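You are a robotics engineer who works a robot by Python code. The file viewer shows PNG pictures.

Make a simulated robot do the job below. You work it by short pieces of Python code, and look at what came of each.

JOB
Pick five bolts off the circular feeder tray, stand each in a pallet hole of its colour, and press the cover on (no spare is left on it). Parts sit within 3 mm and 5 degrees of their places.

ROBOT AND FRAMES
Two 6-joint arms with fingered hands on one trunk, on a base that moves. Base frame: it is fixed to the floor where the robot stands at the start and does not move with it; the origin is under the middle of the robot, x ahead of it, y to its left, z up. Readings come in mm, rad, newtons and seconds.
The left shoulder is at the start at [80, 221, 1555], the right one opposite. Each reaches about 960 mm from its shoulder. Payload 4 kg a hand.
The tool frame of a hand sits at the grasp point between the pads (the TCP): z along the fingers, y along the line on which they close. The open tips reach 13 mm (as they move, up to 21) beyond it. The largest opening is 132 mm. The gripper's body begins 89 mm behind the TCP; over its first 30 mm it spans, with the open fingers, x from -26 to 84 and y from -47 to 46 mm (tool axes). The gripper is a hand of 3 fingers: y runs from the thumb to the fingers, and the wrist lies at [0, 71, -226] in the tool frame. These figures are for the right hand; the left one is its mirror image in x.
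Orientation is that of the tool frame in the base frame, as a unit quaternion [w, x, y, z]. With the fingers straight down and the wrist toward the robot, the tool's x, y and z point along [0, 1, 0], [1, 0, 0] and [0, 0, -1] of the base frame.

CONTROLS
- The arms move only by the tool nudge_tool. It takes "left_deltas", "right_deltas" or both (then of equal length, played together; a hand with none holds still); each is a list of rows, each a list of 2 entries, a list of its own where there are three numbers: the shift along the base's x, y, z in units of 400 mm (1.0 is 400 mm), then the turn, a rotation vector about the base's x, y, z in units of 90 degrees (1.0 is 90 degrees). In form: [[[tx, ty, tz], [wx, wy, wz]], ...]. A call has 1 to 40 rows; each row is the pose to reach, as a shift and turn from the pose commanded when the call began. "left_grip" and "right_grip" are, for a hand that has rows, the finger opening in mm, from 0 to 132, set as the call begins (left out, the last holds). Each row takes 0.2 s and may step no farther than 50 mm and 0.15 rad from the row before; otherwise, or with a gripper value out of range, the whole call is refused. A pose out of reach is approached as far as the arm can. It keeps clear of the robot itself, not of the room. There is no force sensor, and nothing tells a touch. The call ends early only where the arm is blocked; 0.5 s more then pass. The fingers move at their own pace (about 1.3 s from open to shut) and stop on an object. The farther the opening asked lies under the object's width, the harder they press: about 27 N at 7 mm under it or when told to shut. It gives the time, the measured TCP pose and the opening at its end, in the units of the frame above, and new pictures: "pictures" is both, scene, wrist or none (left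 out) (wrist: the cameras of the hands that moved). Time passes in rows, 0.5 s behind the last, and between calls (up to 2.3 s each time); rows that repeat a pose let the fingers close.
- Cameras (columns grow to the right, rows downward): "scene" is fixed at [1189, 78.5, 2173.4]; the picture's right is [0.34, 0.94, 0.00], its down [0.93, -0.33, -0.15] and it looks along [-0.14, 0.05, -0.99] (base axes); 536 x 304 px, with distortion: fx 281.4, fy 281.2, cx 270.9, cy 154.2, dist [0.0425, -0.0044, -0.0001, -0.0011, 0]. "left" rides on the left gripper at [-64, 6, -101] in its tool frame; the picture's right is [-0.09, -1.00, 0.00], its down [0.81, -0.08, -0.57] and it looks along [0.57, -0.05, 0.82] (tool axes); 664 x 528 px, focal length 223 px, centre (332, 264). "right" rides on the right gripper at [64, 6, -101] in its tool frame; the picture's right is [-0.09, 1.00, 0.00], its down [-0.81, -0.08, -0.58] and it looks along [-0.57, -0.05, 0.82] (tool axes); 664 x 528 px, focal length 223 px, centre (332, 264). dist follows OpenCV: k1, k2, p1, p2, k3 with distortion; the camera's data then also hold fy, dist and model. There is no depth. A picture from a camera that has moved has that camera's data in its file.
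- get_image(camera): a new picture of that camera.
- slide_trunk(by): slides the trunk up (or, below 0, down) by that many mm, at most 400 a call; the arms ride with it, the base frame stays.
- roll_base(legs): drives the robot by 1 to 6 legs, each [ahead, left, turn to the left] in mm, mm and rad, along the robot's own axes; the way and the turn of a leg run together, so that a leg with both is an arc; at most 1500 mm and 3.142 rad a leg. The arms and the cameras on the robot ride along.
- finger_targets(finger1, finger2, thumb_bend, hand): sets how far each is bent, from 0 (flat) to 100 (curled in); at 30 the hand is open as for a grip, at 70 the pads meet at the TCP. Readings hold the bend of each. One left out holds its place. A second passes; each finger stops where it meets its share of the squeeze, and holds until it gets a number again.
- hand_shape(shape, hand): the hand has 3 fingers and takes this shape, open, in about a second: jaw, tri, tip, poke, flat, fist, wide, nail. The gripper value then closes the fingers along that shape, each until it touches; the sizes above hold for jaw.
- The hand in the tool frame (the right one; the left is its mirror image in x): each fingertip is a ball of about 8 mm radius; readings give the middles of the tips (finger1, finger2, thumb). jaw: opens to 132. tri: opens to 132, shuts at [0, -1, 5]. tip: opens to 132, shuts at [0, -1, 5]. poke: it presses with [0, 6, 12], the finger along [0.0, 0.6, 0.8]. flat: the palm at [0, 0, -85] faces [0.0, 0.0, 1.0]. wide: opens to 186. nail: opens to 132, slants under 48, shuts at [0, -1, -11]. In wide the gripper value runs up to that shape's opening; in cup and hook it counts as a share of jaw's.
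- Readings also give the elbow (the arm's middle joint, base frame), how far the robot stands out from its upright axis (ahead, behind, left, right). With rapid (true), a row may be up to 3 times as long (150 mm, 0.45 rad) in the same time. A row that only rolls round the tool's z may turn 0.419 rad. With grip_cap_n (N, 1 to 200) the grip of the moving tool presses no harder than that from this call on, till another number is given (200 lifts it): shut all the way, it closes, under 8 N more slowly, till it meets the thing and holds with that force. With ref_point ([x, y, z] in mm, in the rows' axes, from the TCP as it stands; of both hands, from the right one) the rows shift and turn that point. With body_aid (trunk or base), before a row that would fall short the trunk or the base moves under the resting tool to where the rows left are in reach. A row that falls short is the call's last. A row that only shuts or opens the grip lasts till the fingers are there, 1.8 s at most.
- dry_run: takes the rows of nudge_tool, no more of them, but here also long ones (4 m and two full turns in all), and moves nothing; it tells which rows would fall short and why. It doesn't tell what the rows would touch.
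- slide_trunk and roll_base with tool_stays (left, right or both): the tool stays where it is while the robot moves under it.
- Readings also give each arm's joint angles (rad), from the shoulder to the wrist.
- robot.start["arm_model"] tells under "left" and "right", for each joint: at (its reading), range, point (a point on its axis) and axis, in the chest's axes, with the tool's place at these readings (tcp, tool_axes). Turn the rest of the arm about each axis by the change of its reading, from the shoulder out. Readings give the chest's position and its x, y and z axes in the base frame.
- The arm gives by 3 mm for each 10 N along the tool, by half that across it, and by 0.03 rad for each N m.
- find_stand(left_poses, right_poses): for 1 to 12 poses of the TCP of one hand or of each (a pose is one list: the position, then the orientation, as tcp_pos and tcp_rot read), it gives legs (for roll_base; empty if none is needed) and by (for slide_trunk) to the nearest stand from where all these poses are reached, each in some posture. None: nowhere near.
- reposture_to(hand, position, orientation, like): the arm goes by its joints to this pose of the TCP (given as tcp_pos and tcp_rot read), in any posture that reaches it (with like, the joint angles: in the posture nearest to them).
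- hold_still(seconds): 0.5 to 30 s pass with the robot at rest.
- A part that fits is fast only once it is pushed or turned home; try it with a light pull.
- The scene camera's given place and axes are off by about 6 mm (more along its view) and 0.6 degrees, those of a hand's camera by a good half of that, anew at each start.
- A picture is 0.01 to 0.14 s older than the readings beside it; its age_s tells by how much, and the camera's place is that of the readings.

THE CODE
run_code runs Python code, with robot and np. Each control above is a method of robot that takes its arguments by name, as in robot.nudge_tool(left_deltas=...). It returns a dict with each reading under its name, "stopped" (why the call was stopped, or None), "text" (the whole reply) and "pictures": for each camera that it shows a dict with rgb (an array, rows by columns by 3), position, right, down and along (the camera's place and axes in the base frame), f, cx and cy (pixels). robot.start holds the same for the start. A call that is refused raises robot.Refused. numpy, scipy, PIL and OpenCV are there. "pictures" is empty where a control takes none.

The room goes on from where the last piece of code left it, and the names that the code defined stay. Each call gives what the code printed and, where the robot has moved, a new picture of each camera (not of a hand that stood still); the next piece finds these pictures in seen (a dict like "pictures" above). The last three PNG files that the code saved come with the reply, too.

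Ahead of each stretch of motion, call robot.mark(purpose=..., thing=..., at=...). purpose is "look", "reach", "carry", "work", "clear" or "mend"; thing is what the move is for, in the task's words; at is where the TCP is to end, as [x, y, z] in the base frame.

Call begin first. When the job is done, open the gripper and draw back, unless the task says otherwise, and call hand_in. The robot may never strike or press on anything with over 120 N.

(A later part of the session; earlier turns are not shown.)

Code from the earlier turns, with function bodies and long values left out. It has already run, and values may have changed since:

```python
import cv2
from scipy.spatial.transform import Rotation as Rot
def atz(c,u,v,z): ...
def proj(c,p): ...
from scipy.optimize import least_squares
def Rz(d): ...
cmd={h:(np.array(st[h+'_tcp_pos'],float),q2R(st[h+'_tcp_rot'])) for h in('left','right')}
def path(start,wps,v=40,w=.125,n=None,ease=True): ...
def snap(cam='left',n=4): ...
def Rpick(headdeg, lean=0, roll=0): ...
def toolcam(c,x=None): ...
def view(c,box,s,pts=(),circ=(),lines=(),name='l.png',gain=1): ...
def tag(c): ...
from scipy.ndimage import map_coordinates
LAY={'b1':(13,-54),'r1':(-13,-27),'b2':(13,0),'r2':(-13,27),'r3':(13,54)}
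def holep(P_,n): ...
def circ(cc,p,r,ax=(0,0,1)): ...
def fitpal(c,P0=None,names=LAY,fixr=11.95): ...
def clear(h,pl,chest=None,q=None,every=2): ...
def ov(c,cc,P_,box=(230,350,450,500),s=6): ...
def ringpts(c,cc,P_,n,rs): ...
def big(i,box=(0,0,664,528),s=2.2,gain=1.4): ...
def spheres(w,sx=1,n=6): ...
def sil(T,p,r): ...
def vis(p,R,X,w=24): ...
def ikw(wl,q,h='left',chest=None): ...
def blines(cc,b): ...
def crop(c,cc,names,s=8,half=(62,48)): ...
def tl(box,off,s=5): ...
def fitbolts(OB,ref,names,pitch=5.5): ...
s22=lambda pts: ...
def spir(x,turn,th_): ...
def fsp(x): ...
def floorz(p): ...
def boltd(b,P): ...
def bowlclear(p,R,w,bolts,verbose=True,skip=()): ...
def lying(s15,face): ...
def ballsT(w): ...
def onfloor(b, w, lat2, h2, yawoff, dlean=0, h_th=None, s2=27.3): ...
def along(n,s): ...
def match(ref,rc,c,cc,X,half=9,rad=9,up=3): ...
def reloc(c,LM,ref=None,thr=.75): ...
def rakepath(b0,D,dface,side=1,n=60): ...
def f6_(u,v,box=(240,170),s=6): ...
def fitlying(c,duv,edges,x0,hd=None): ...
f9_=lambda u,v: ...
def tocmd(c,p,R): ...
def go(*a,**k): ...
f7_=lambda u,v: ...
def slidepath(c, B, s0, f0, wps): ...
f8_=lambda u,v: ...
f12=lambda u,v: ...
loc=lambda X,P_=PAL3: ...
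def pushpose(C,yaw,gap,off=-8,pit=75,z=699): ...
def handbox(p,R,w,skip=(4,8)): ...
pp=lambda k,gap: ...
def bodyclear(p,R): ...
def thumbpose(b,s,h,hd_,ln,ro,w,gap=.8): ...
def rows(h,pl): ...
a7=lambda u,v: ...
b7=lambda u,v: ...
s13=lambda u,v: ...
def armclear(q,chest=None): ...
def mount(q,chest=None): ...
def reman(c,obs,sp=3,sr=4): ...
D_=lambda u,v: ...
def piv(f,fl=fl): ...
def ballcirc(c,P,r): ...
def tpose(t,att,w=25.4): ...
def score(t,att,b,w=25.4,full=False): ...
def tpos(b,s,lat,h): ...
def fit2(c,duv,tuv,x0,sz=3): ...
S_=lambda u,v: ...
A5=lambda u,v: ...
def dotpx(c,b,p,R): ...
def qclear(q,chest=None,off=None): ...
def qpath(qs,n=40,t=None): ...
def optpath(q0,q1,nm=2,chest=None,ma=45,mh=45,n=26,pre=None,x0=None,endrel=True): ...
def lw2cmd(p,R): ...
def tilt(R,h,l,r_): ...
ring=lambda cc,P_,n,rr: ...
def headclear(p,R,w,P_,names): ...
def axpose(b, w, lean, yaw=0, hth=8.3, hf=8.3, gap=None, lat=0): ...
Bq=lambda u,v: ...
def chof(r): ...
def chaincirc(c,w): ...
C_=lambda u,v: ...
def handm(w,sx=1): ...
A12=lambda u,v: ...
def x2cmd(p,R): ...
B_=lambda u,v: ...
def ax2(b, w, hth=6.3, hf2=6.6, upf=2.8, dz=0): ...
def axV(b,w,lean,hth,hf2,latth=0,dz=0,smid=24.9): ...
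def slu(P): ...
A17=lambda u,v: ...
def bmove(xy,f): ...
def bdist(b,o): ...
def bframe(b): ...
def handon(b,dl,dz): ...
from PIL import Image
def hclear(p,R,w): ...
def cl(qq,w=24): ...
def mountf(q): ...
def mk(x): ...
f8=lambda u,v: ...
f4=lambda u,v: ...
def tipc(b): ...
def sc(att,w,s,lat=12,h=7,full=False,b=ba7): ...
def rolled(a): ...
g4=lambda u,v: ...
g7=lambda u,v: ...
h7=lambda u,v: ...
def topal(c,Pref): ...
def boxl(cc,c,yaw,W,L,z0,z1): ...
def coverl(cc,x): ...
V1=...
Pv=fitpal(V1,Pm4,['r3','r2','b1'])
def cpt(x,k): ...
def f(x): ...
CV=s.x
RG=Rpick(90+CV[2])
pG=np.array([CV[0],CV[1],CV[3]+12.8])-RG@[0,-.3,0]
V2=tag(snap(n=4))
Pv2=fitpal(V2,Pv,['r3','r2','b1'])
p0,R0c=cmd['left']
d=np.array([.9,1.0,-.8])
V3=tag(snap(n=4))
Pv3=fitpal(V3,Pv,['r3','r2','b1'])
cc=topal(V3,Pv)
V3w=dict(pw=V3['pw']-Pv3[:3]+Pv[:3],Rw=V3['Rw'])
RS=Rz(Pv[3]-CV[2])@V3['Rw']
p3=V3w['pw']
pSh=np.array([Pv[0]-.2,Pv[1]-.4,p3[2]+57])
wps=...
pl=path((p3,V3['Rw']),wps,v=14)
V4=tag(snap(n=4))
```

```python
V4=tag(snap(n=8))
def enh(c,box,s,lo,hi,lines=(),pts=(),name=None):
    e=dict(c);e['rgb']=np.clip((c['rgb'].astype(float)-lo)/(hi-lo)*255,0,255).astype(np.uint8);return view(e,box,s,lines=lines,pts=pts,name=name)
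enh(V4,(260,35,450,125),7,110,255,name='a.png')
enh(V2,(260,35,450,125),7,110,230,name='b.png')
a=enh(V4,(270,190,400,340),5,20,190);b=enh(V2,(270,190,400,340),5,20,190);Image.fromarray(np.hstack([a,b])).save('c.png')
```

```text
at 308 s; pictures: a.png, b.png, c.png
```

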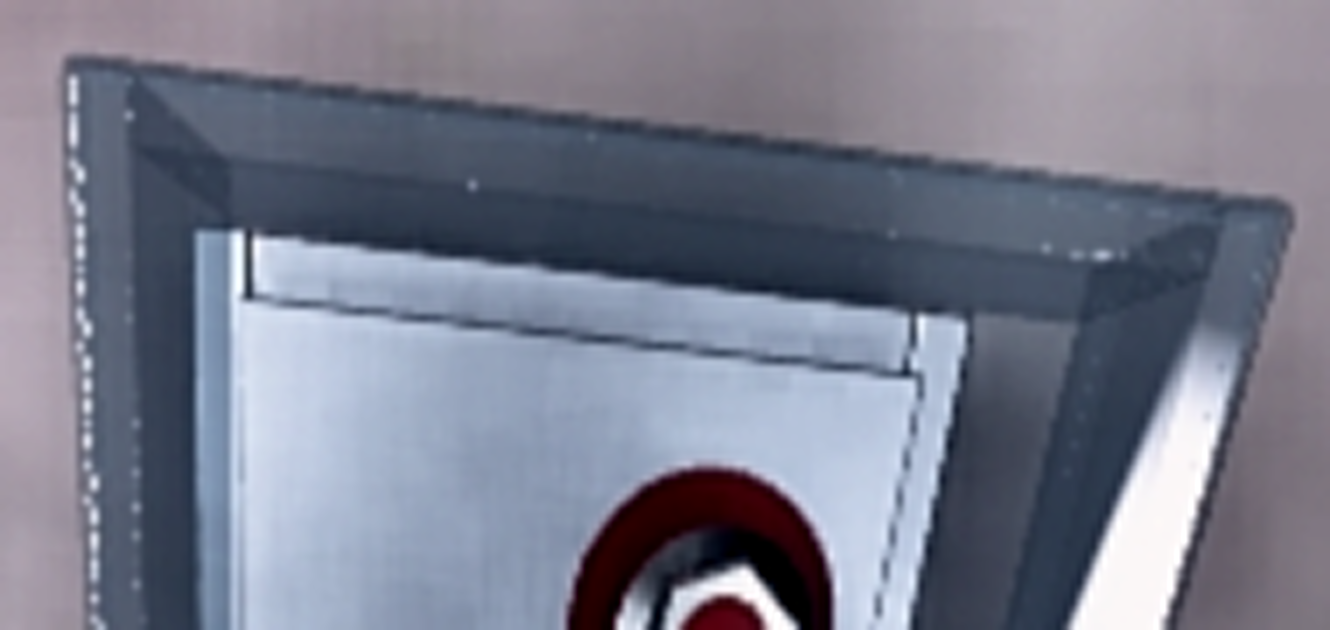

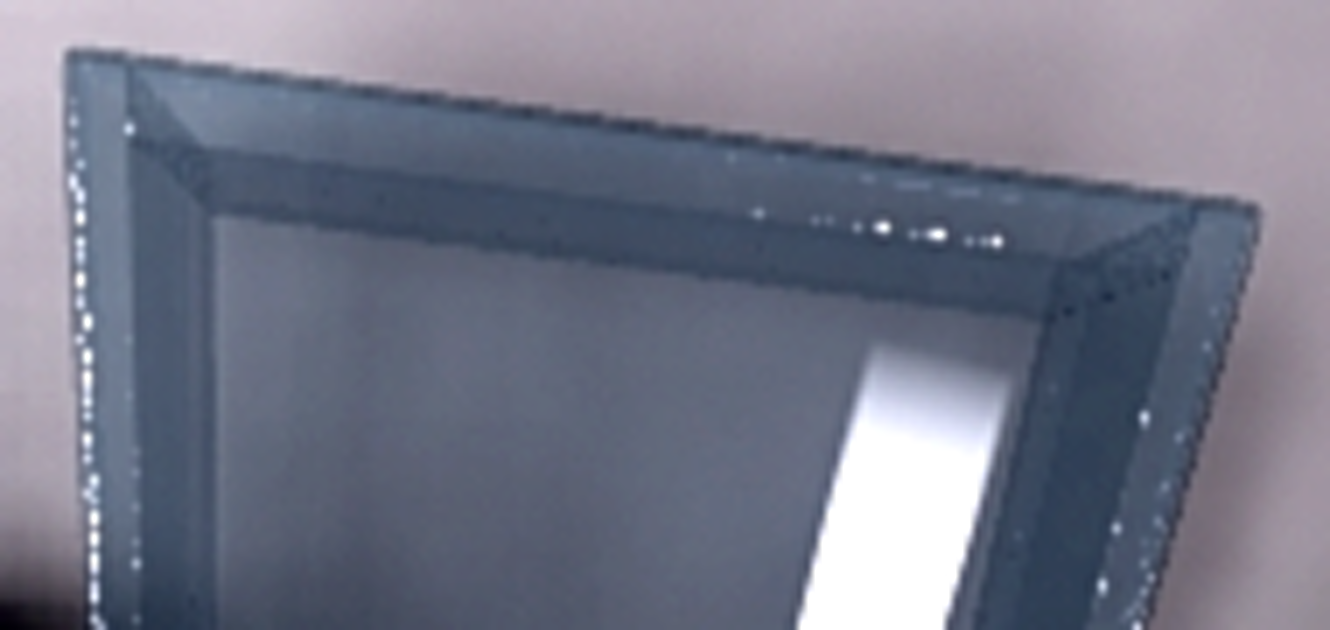

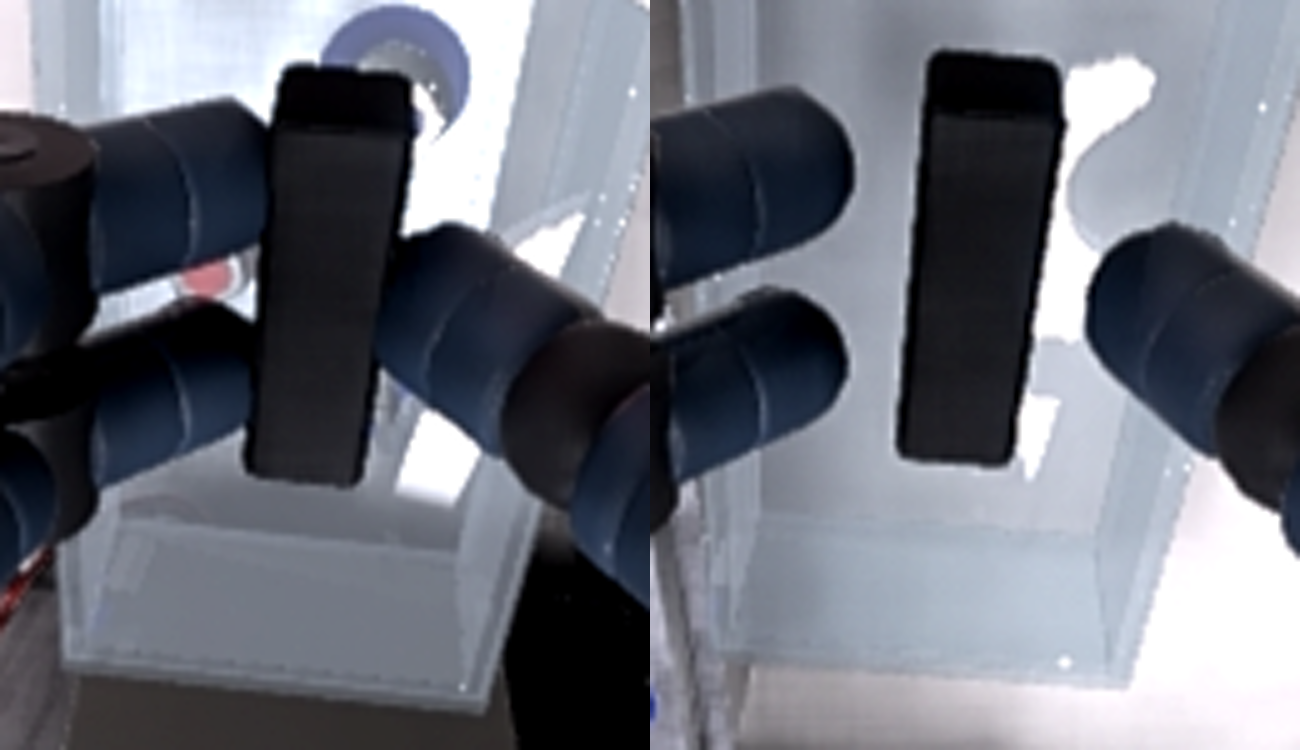

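```python
a7=lambda u,v:f6_(u,v,(260,35),7);c5=lambda u,v:f6_(u,v,(270,190),5)
FE={'V4':{('c',-1,1,0):a7(62,56),('c',1,1,0):a7(1298,203),('i',-1,1,0):a7(231,222),('i',1,1,0):a7(1081,324),('c',1,-1,0):c5(487,716),('c',-1,-1,0):c5(62,672),('i',-1,-1,0):c5(118,517),('i',1,-1,0):c5(458,553),('h',-1,1,0):c5(279,63),('h',1,1,0):c5(411,72),('h',-1,-1,1):c5(243,478),('h',1,-1,1):c5(362,489),('h',-1,1,1):c5(272,125),('h',1,1,1):c5(415,136)},
'V2':{('c',-1,1,0):a7(65,46),('c',1,1,0):a7(1263,203),('i',-1,1,0):a7(215,212),('i',1,1,0):a7(1044,322),('c',1,-1,0):c5(478,689),('c',-1,-1,0):c5(62,655),('i',-1,-1,0):c5(107,512),('i',1,-1,0):c5(447,538),('h',-1,1,0):c5(278,47),('h',1,1,0):c5(411,56),('h',-1,-1,1):c5(245,461),('h',1,-1,1):c5(363,468),('h',-1,1,1):c5(272,108),('h',1,1,1):c5(415,118)}}
DIM=np.array([0,0,0,0,64.8,155.2,13.8,43.4,15.5,31.3,3.])
RT0=Rpick(90).T   # cover axes in the tool frame when level
def fitcov(c,D,dim=None):
    T=toolcam(c);dim=DIM if dim is None else dim
    def f(x):
        Rc=RT0@Rot.from_rotvec(np.radians(x[3:6])).as_matrix()
        return np.concatenate([proj(T,x[:3]+Rc@cpt(dim,k))[0]-uv for k,uv in D.items()])
    s=least_squares(f,[0,0,13,0,0,0],loss='soft_l1',f_scale=.5);return s.x,RT0@Rot.from_rotvec(np.radians(s.x[3:6])).as_matrix(),s.fun
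# common dimensions from both views (length fixed)
def ff(y):
    dim=DIM.copy();dim[[4,6,7,8,9,10]]=y;return np.r_[fitcov(V2,FE['V2'],dim)[2],fitcov(V4,FE['V4'],dim)[2]]
s=least_squares(ff,DIM[[4,6,7,8,9,10]],diff_step=1e-3,max_nfev=10);DIM[[4,6,7,8,9,10]]=s.x;print(DIM.round(2))
for n,c in(('V2',V2),('V4',V4)):
    x,Rc,res=fitcov(c,FE[n]);print(n,x.round(2),res.std().round(2))
    if n=='V2': print('  world tilt',np.degrees(Rot.from_matrix(V2['Rw']@Rc).as_rotvec()).round(2),np.degrees(Rot.from_matrix(V2['R']@Rc).as_rotvec()).round(2),V2['pw']+V2['Rw']@x[:3]-Pv2[:3]+Pv[:3])
cT,RcT=x[:3],Rc
Pv4=fitpal(V4,Pv,['r3','r2','b2'])
cw=V4['pw']+V4['Rw']@cT;Rcw=V4['Rw']@RcT
print('cover top',cw,'rot',np.degrees(Rot.from_matrix(Rcw).as_rotvec()),'rim centre - plate',cw+Rcw@[0,0,-DIM[9]]-Pv4[:3])
cc=V4['cc']
view(V4,(260,35,450,235),6,lines=boxl(cc,Pv4[:2],Pv4[3],58,148,Pv4[2]-8,Pv4[2])+boxl(cc,Pv4[:2],Pv4[3],68,158,Pv4[2]-8.01,Pv4[2]-8)+[circ(cc,holep(Pv4,n),11.95,np.array([0,0,1.])) for n in LAY],name='a.png');
```

```text
[  0.     0.     0.     0.    65.06 155.2   13.35  42.04  16.63  31.39   2.7 ]
V2 [-1.25 -1.07 14.61 -0.18 -0.69 -0.06] 0.39
  world tilt [-0.39 -0.49  5.28] [-0.65 -0.64  5.28] [763.99 771.09 715.28]
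V4 [-0.72 -1.55 11.63 -0.07 -2.8   0.1 ] 0.37
pallet [698.15 731.39 718.96   8.96  11.95   0.01  -0.02] n {'r3': 10, 'r2': 22, 'b2': 0} rms 0.03
cover top [699.94 732.75 775.66] rot [-0.02 -2.81  8.75] rim centre - plate [ 3.32  1.47 25.35]
at 308 s; pictures: a.png
```

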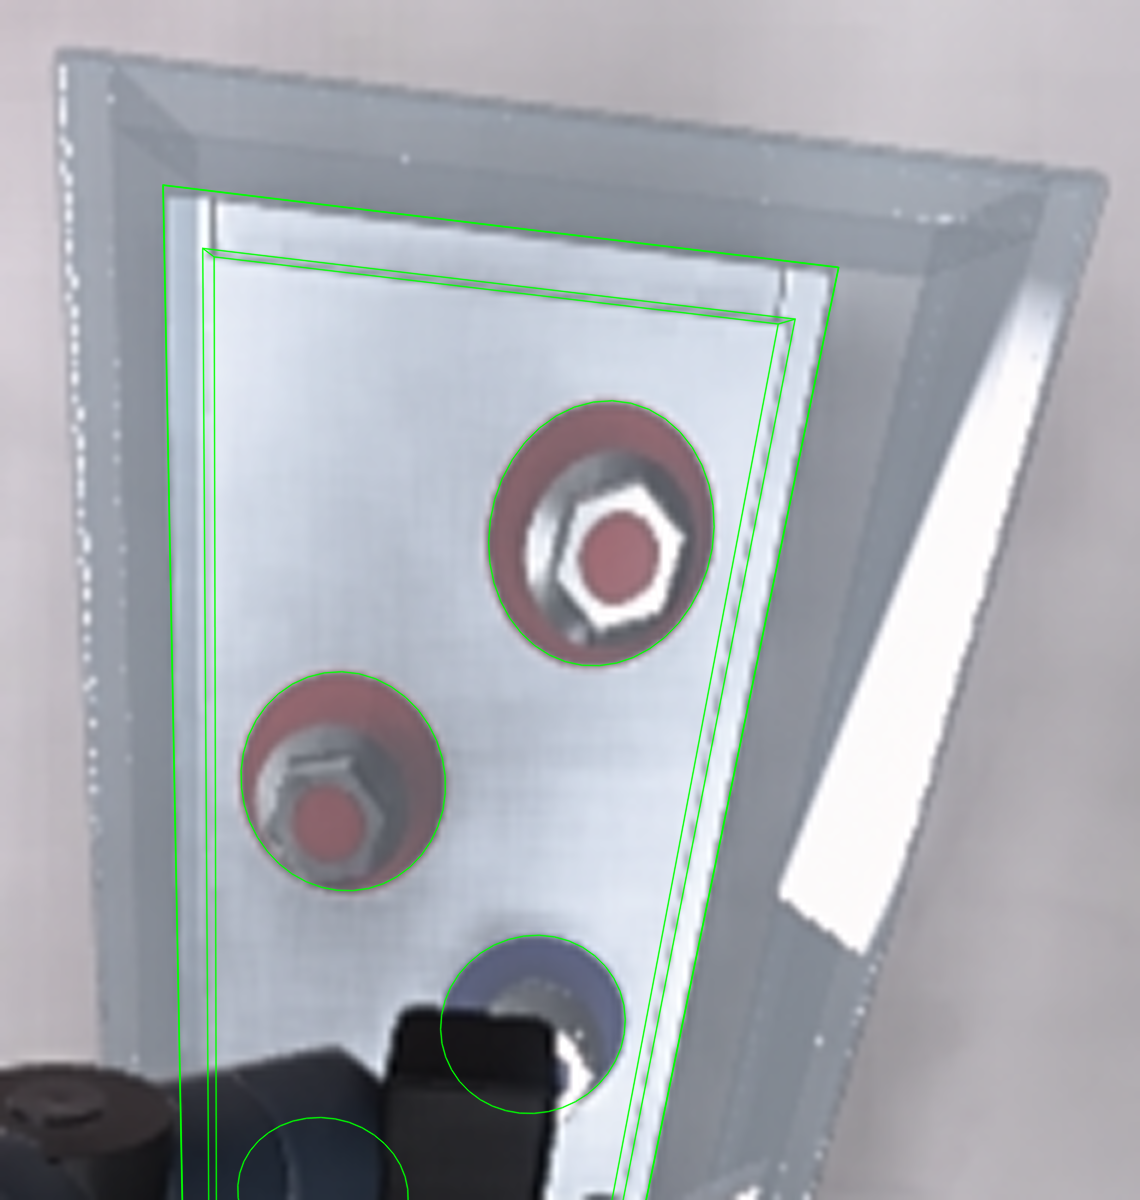

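```python
def ringlum(c,cc,P_,n,rs):
    im=c['rgb'].astype(float);lum=im[...,1];k=(im[...,0]-im[...,1]) if n[0]=='r' else (im[...,2]-im[...,1]);h=holep(P_,n);out=[]
    hull=cv2.convexHull(np.vstack([circ(cc,h+[0,0,17.5],7.6),circ(cc,h+[0,0,10],8.8)]).astype(np.float32))
    for t in np.linspace(0,2*np.pi,72,endpoint=False):
        uv=proj(cc,h+rs[:,None]*[np.cos(t),np.sin(t),0]);l=map_coordinates(lum,[uv[:,1],uv[:,0]],order=1);v=map_coordinates(k,[uv[:,1],uv[:,0]],order=1)
        lo,hi=l[:3].mean(),l[-3:].mean()
        if hi-lo<35 or v[:3].mean()<15 or hi<140: continue
        th=(lo+hi)/2;j=np.argmax(l>th)
        if j<2 or j>len(rs)-3: continue
        f=(th-l[j-1])/(l[j]-l[j-1]);p=uv[j-1]+f*(uv[j]-uv[j-1])
        if cv2.pointPolygonTest(hull,(float(p[0]),float(p[1])),True)>-1: continue
        out.append(p)
    return out
_ringpts=ringpts
def fitpal2(c,P0,names):
    global ringpts
    ringpts=lambda c_,cc,P_,n,rs: ringlum(c_,cc,P_,n,np.arange(10,14.1,.2))
    try: return fitpal(c,P0,names)
    finally: ringpts=_ringpts
Pv4=fitpal2(V4,Pv4,['r3','r2','b2'])
BIAS=Rot.from_rotvec(np.radians([-.39,-.49,0])).as_matrix()
def covstat(c,cT,RcT):
    P_=c['pal'];Rcw=c['Rw']@RcT;rim=c['pw']+c['Rw']@cT+Rcw@[0,0,-DIM[9]];Rt=BIAS@Rz(P_[3]);dR=Rt@Rcw.T
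    print('rim-plate (pallet axes)',(Rz(-P_[3])@(rim-P_[:3])).round(2),'turn needed',np.degrees(Rot.from_matrix(dR).as_rotvec()).round(2));return rim,dR
def covaim(c,cT,RcT,dz,dxy=(0,0)):
    rim,dR=covstat(c,cT,RcT);pw=c['pal'][:3]+Rz(c['pal'][3])@[*dxy,dz]-dR@(rim-c['pw']);return cmd['left'][0]+pw-c['pw'],dR@cmd['left'][1]
pt,Rt=covaim(V4,cT,RcT,4);p0=cmd['left'][0];print(pt-p0)
pl=path(cmd['left'],[(pt+[0,0,10],Rt),(pt,Rt)],n=5)
r=go(pl=pl,pictures='none')
V5=tag(snap(n=8))
Pv5=fitpal2(V5,Pv4,['r3','r2','b2']);covstat(V5,cT,RcT)
enh(V5,(260,35,450,125),7,110,255,name='a.png');enh(V5,(270,190,400,340),6,20,190,name='b.png');
```

```text
pallet [698.15 731.33 719.1    9.    12.04   0.2    0.07] n {'r3': 53, 'r2': 45, 'b2': 38} rms 0.06
rim-plate (pallet axes) [ 3.52  1.02 25.2 ] turn needed [-0.6   2.31  0.24]
[ -1.58  -1.12 -21.1 ]
t 309.1 stopped None chest [114.9, 234.8, 1251.1] [110.4, 234.8, -0.544]
left [697.9 731.4 765.2] err [-1.2  1.  -0.2] rot err deg [-0.19  0.19 -0.1 ] w 12.4 q [1.332, 0.305, 0.0, 1.637, 0.379, -1.405, 2.557] tips [[-11.9, 11.9, 5.9], [11.9, 11.4, 4.8], [0.3, -12.7, 2.6]]
pallet [699.54 732.37 717.71   9.09  12.02  -0.27   0.19] n {'r3': 49, 'r2': 29, 'b2': 24} rms 0.11
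rim-plate (pallet axes) [-1.05 -0.88  4.09] turn needed [ 0.3  -0.17 -0.12]
at 309 s; pictures: scene, left, a.png, b.png
```

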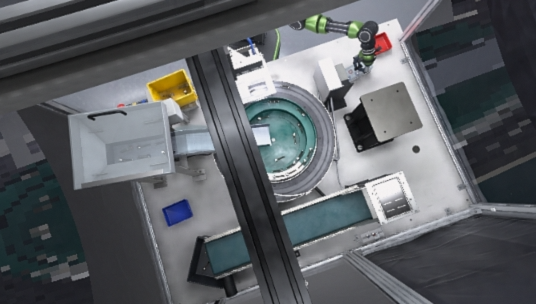

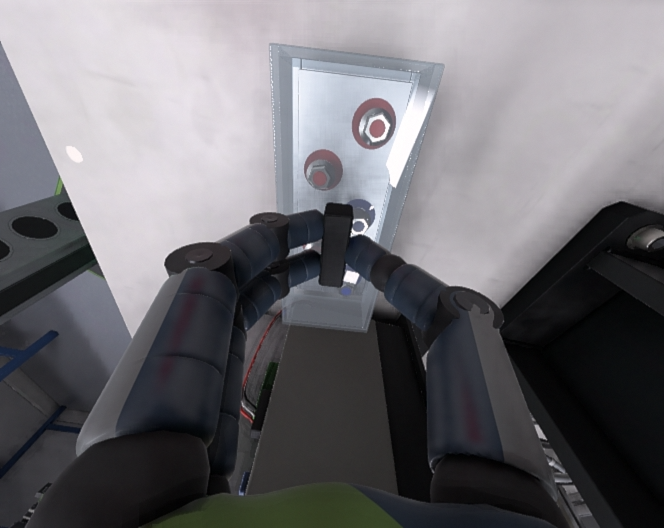

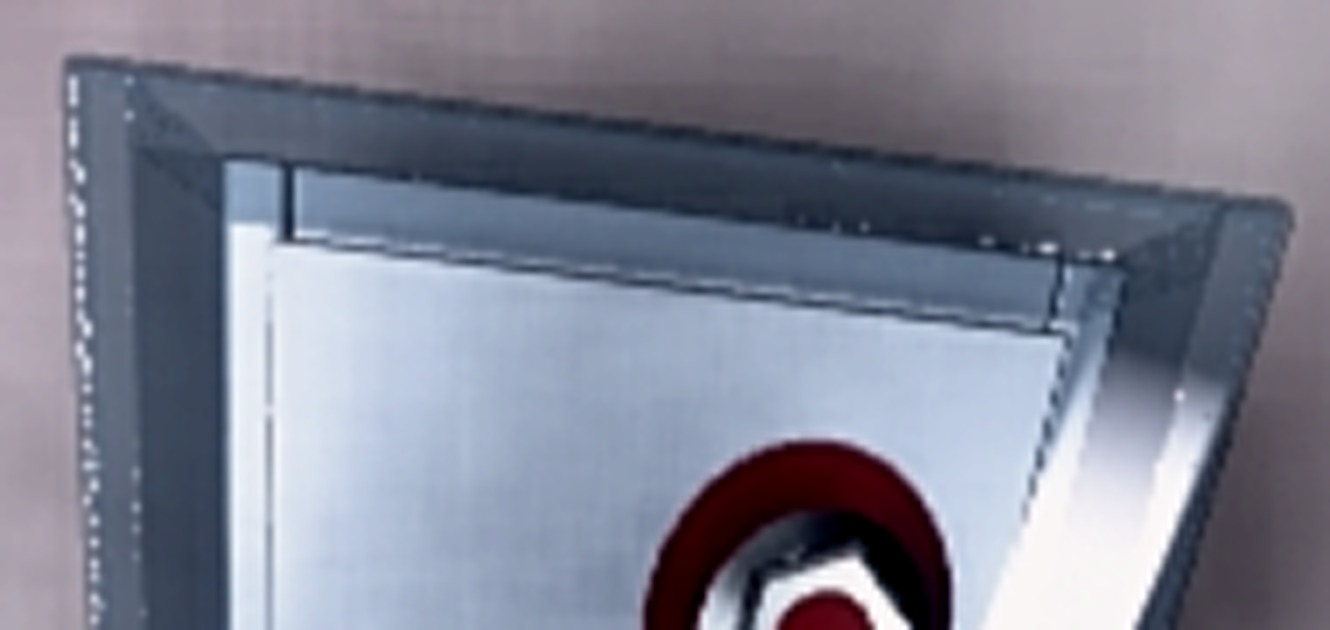

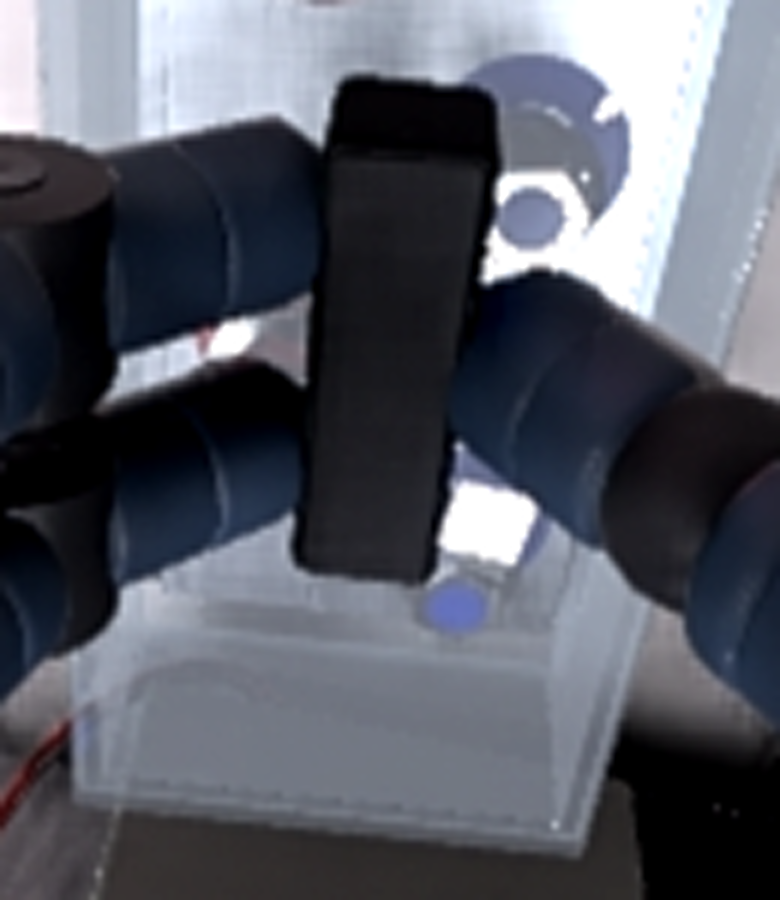

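```python
cc=V5['cc'];P_=Pv5;c6=lambda u,v:f6_(u,v,(270,190),6)
def pa(uv,dz): return (Rz(-P_[3])@(atz(cc,*uv,P_[2]+dz)-P_[:3]))[:2].round(2)
print('plate NW,NE,SW,SE',pa(a7(272,240),0),pa(a7(1067,335),0),pa(c6(163,592),0),pa(c6(545,630),0))
print('plate W edge',pa(a7(269,600),0),pa(c6(163,100),0),'E edge',pa(a7(1030,500),0),pa(c6(668,150),0))
for dz in(3,4,5):
    print(dz,'rim NW,NE,SW,SE',*[pa(FE['V4'][k],dz) for k in(('i',-1,1,0),('i',1,1,0),('i',-1,-1,0),('i',1,-1,0))],'W',pa(a7(226,600),dz),pa(c6(137,100),dz),'E',pa(c6(692,150),dz))
enh(V5,(280,270,380,330),12,70,190,lines=[],name='a.png');
enh(V5,(280,270,380,330),12,70,190,lines=boxl(cc,P_[:2],P_[3],58,148,P_[2]-.01,P_[2]),name='b.png');
```

```text
plate NW,NE,SW,SE [-28.67  73.5 ] [28.63 73.67] [-28.74 -73.92] [ 27.98 -73.49]
plate W edge [-28.7  51.8] [-29.14   1.85] E edge [28.82 63.97] [29.03  2.63]
3 rim NW,NE,SW,SE [-31.03  73.94] [28.75 74.11] [-31.34 -77.23] [ 29.18 -77.32] W [-31.54  51.67] [-31.54   2.73] E [31.01  4.16]
4 rim NW,NE,SW,SE [-30.84  73.86] [28.52 74.02] [-31.15 -76.26] [ 28.95 -76.35] W [-31.35  51.74] [-31.35   3.15] E [30.76  4.56]
5 rim NW,NE,SW,SE [-30.64  73.77] [28.3  73.93] [-30.95 -75.29] [ 28.72 -75.38] W [-31.16  51.81] [-31.15   3.56] E [30.52  4.97]
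at 309 s; pictures: a.png, b.png
```

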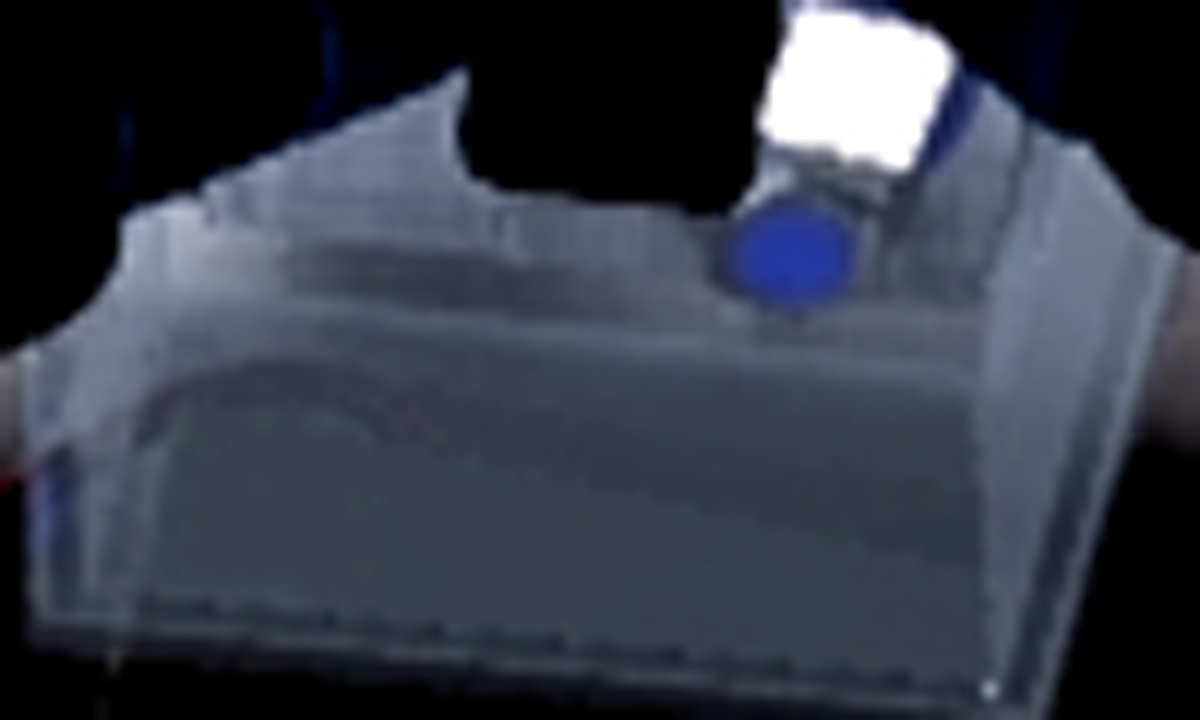

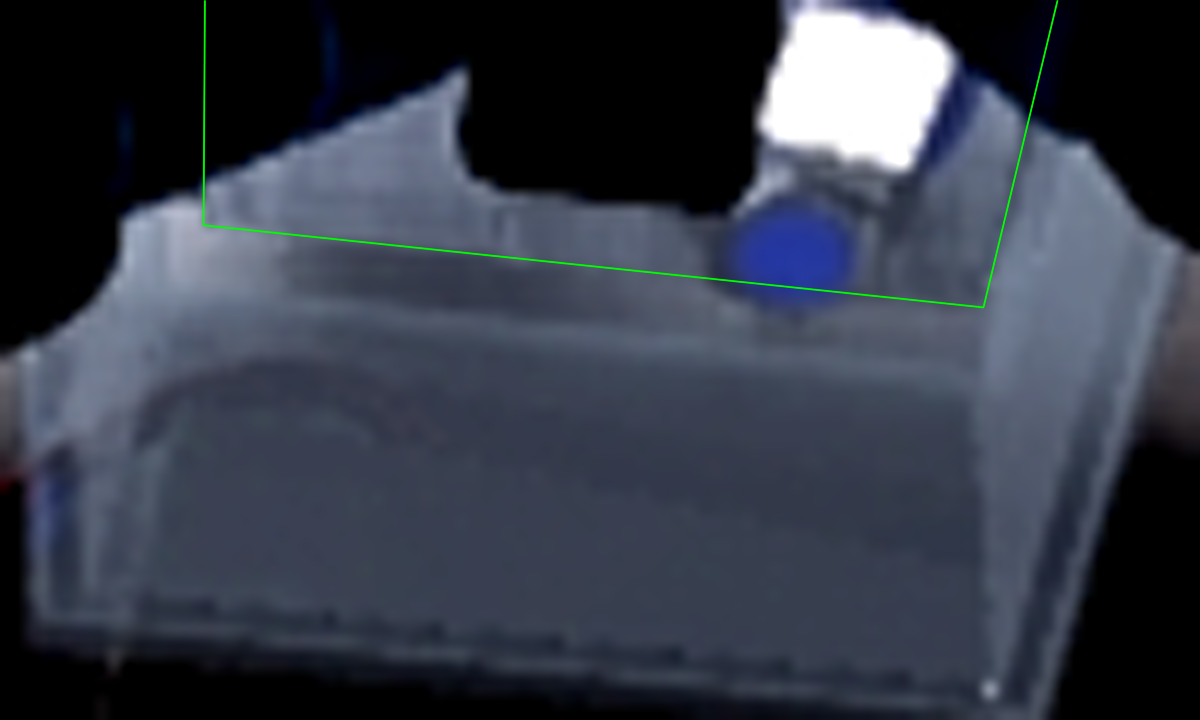

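```python
p0,R0c=cmd['left'];d=Rz(P_[3])@[1.15,.9,0]
dR=Rot.from_rotvec(np.radians([.1,-.05,0])).as_matrix();Rn=dR@R0c
pl=[(p0+d*a+[0,0,-z],Rn) for a,z in((.7,.4),(1,1.5),(1,3.5),(1,6),(1,8.5),(1,10.5))]
r=go(pl=pl,pictures='none')
V6=tag(snap(n=8))
Pv6=fitpal2(V6,Pv5,['r3','r2','b2']);covstat(V6,cT,RcT)
enh(V6,(260,35,450,125),7,110,255,name='a.png');enh(V6,(270,190,400,340),6,20,190,name='b.png');
```

```text
t 310.7 stopped None chest [114.9, 234.8, 1251.1] [110.4, 234.8, -0.544]
left [698.6 733.1 754.7] err [-1.5  1.7 -0.2] rot err deg [-0.29  0.24 -0.1 ] w 12.4 q [1.332, 0.304, 0.0, 1.609, 0.38, -1.375, 2.545] tips [[-11.9, 11.9, 5.9], [11.9, 11.4, 4.8], [0.3, -12.7, 2.6]]
pallet [699.09 732.74 717.91   9.09  12.01  -0.03   0.53] n {'r3': 49, 'r2': 28, 'b2': 20} rms 0.06
rim-plate (pallet axes) [ 0.73  0.04 -6.69] turn needed [ 0.24 -0.21 -0.08]
at 311 s; pictures: scene, left, a.png, b.png
```

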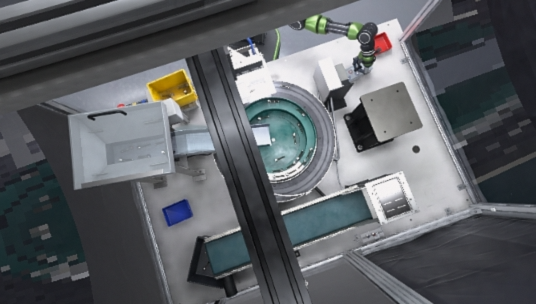

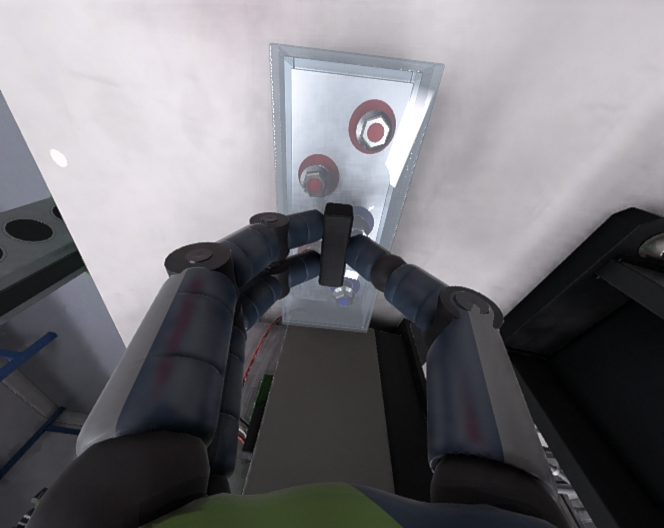

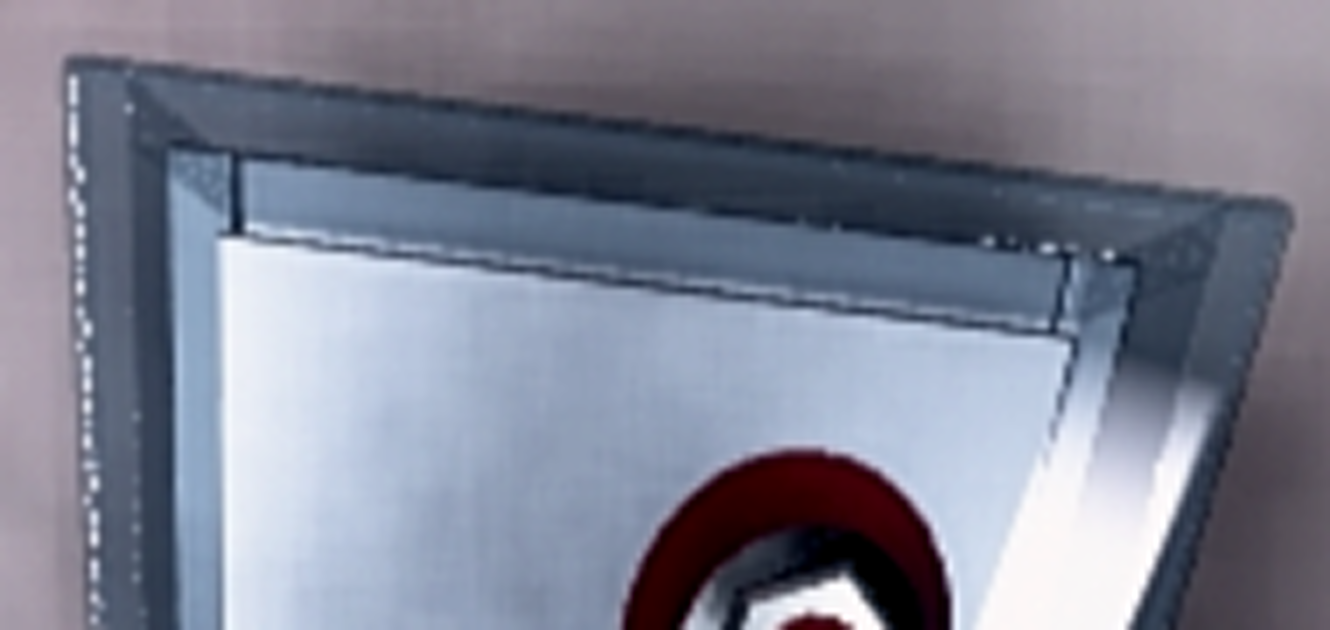

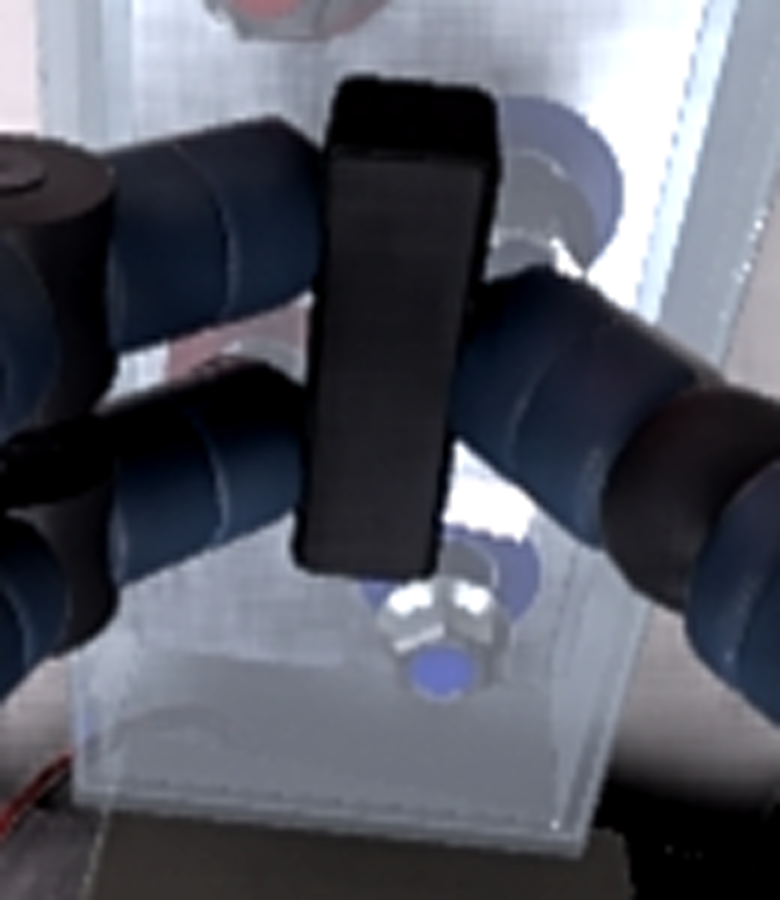

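```python
p0,R0c=cmd['left'];d=Rz(P_[3])@[-.6,0,0];pSeat=p0+d+[0,0,-1.3];RSeat=R0c
robot.mark(purpose='work',thing='cover',at=[float(x) for x in pSeat])
pl=[(p0+d+[0,0,-z],R0c) for z in(.6,2,4.5,7.5,10.5,12.5)]
r=go(pl=pl,pictures='none')
V7=tag(snap(n=6))
Pv7=fitpal2(V7,Pv6,['r3','r2','b2']);covstat(V7,cT,RcT)
enh(V7,(260,30,450,120),7,110,255,name='a.png');enh(V7,(270,195,400,345),6,20,190,name='b.png');
```

```text
t 312.1 stopped None chest [111.4, 231.8, 1251.1] [110.4, 234.8, -0.544]
left [698.  732.1 752.6] err [-1.5  0.8 10.2] rot err deg [ 0.33 -0.44 -0.11] w 13.8 q [1.33, 0.297, 0.0, 1.604, 0.382, -1.354, 2.538] tips [[-12.4, 11.7, 3.6], [12.1, 11.9, 4.1], [-0.5, -12.8, 1.7]]
pallet [698.49 732.55 717.21   9.    12.01   0.15   0.83] n {'r3': 49, 'r2': 29, 'b2': 20} rms 0.13
rim-plate (pallet axes) [ 0.91  0.09 -8.73] turn needed [-0.28  0.33 -0.11]
at 312 s; pictures: scene, a.png, b.png
```

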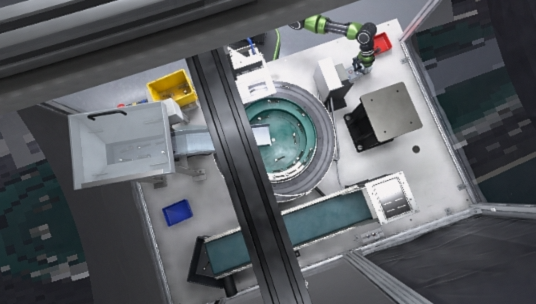

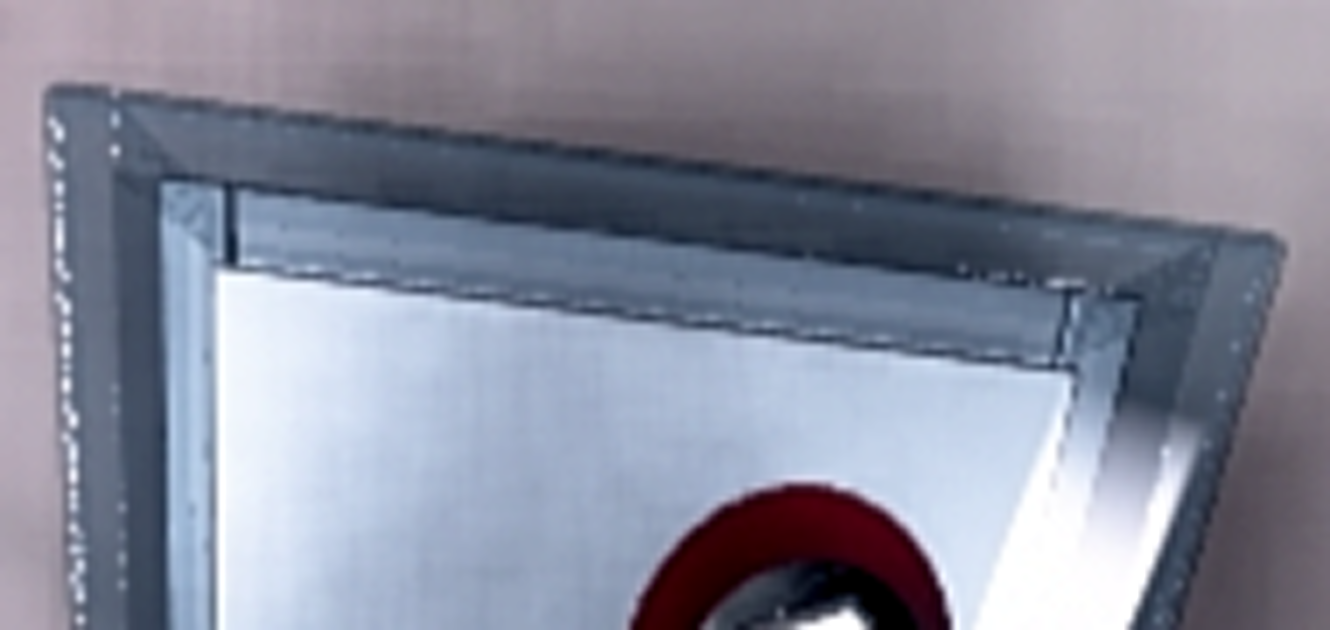

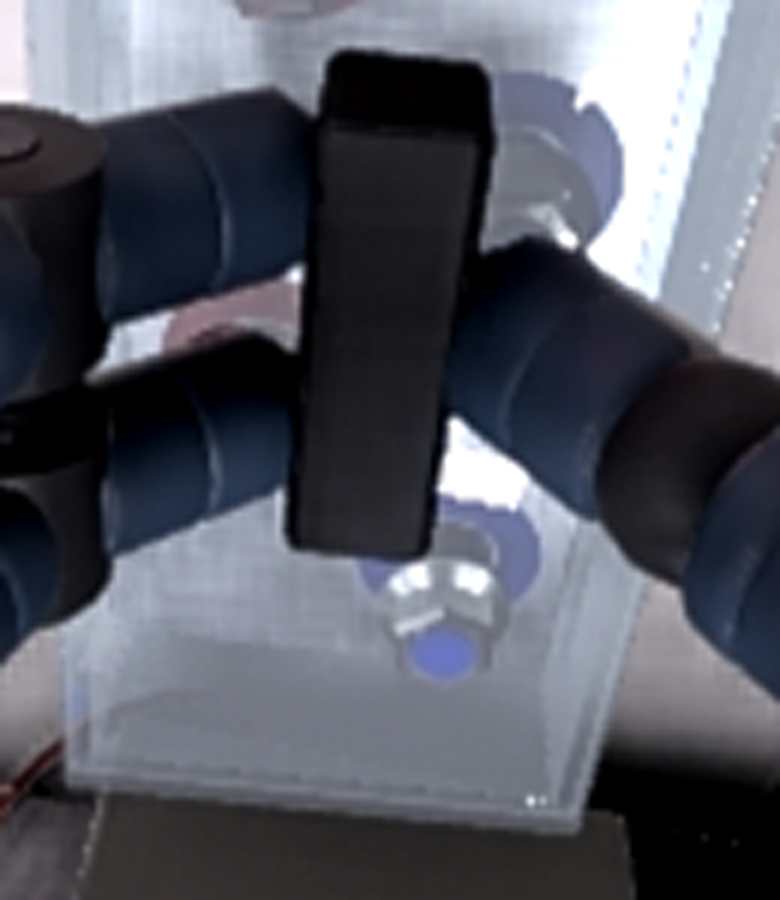

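```python
a7b=lambda u,v:f6_(u,v,(260,30),7);c6b=lambda u,v:f6_(u,v,(270,195),6)
D7={('c',-1,1,0):a7b(43,86),('c',1,1,0):a7b(1288,234),('c',1,-1,0):c6b(579,837),('c',-1,-1,0):c6b(65,789),('h',-1,1,0):c6b(327,49),('h',1,1,0):c6b(488,60),('h',-1,-1,1):c6b(284,547),('h',1,-1,1):c6b(431,561),('h',-1,1,1):c6b(318,123),('h',1,1,1):c6b(495,135)}
x,Rc,res=fitcov(V7,D7);print(x.round(2),res.std());covstat(V7,x[:3],Rc)
pl=[(pSeat+[0,0,z],RSeat) for z in(-7,-2,1.2,2.6)]
r=go(pl=pl,pictures='none')
V8=tag(snap(n=6))
Pv8=fitpal2(V8,Pv7,['r3','r2','b2'])
a=enh(V7,(260,30,450,120),7,110,255);b=enh(V8,(260,30,450,120),7,110,255);Image.fromarray(np.vstack([a,b])).save('a.png');enh(V8,(270,195,400,345),6,20,190,name='b.png');
```

```text
[-0.79 -0.86 10.54 -0.65 -2.25  0.15] 0.4312650176638355
rim-plate (pallet axes) [-0.03 -0.15 -7.63] turn needed [ 0.38 -0.12 -0.17]
t 313.2 stopped None chest [115.8, 234.6, 1251.3] [110.4, 234.8, -0.544]
left [698.  732.8 753.5] err [-1.5  1.5 -2.7] rot err deg [-0.21  0.17 -0.01] w 13.4 q [1.332, 0.3, 0.0, 1.614, 0.38, -1.375, 2.545] tips [[-12.4, 11.7, 3.6], [12.1, 11.9, 4.1], [0.0, -12.5, 3.4]]
pallet [698.99 731.57 717.66   9.13  12.02  -0.08   0.58] n {'r3': 48, 'r2': 28, 'b2': 20} rms 0.06
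at 313 s; pictures: scene, a.png, b.png
```

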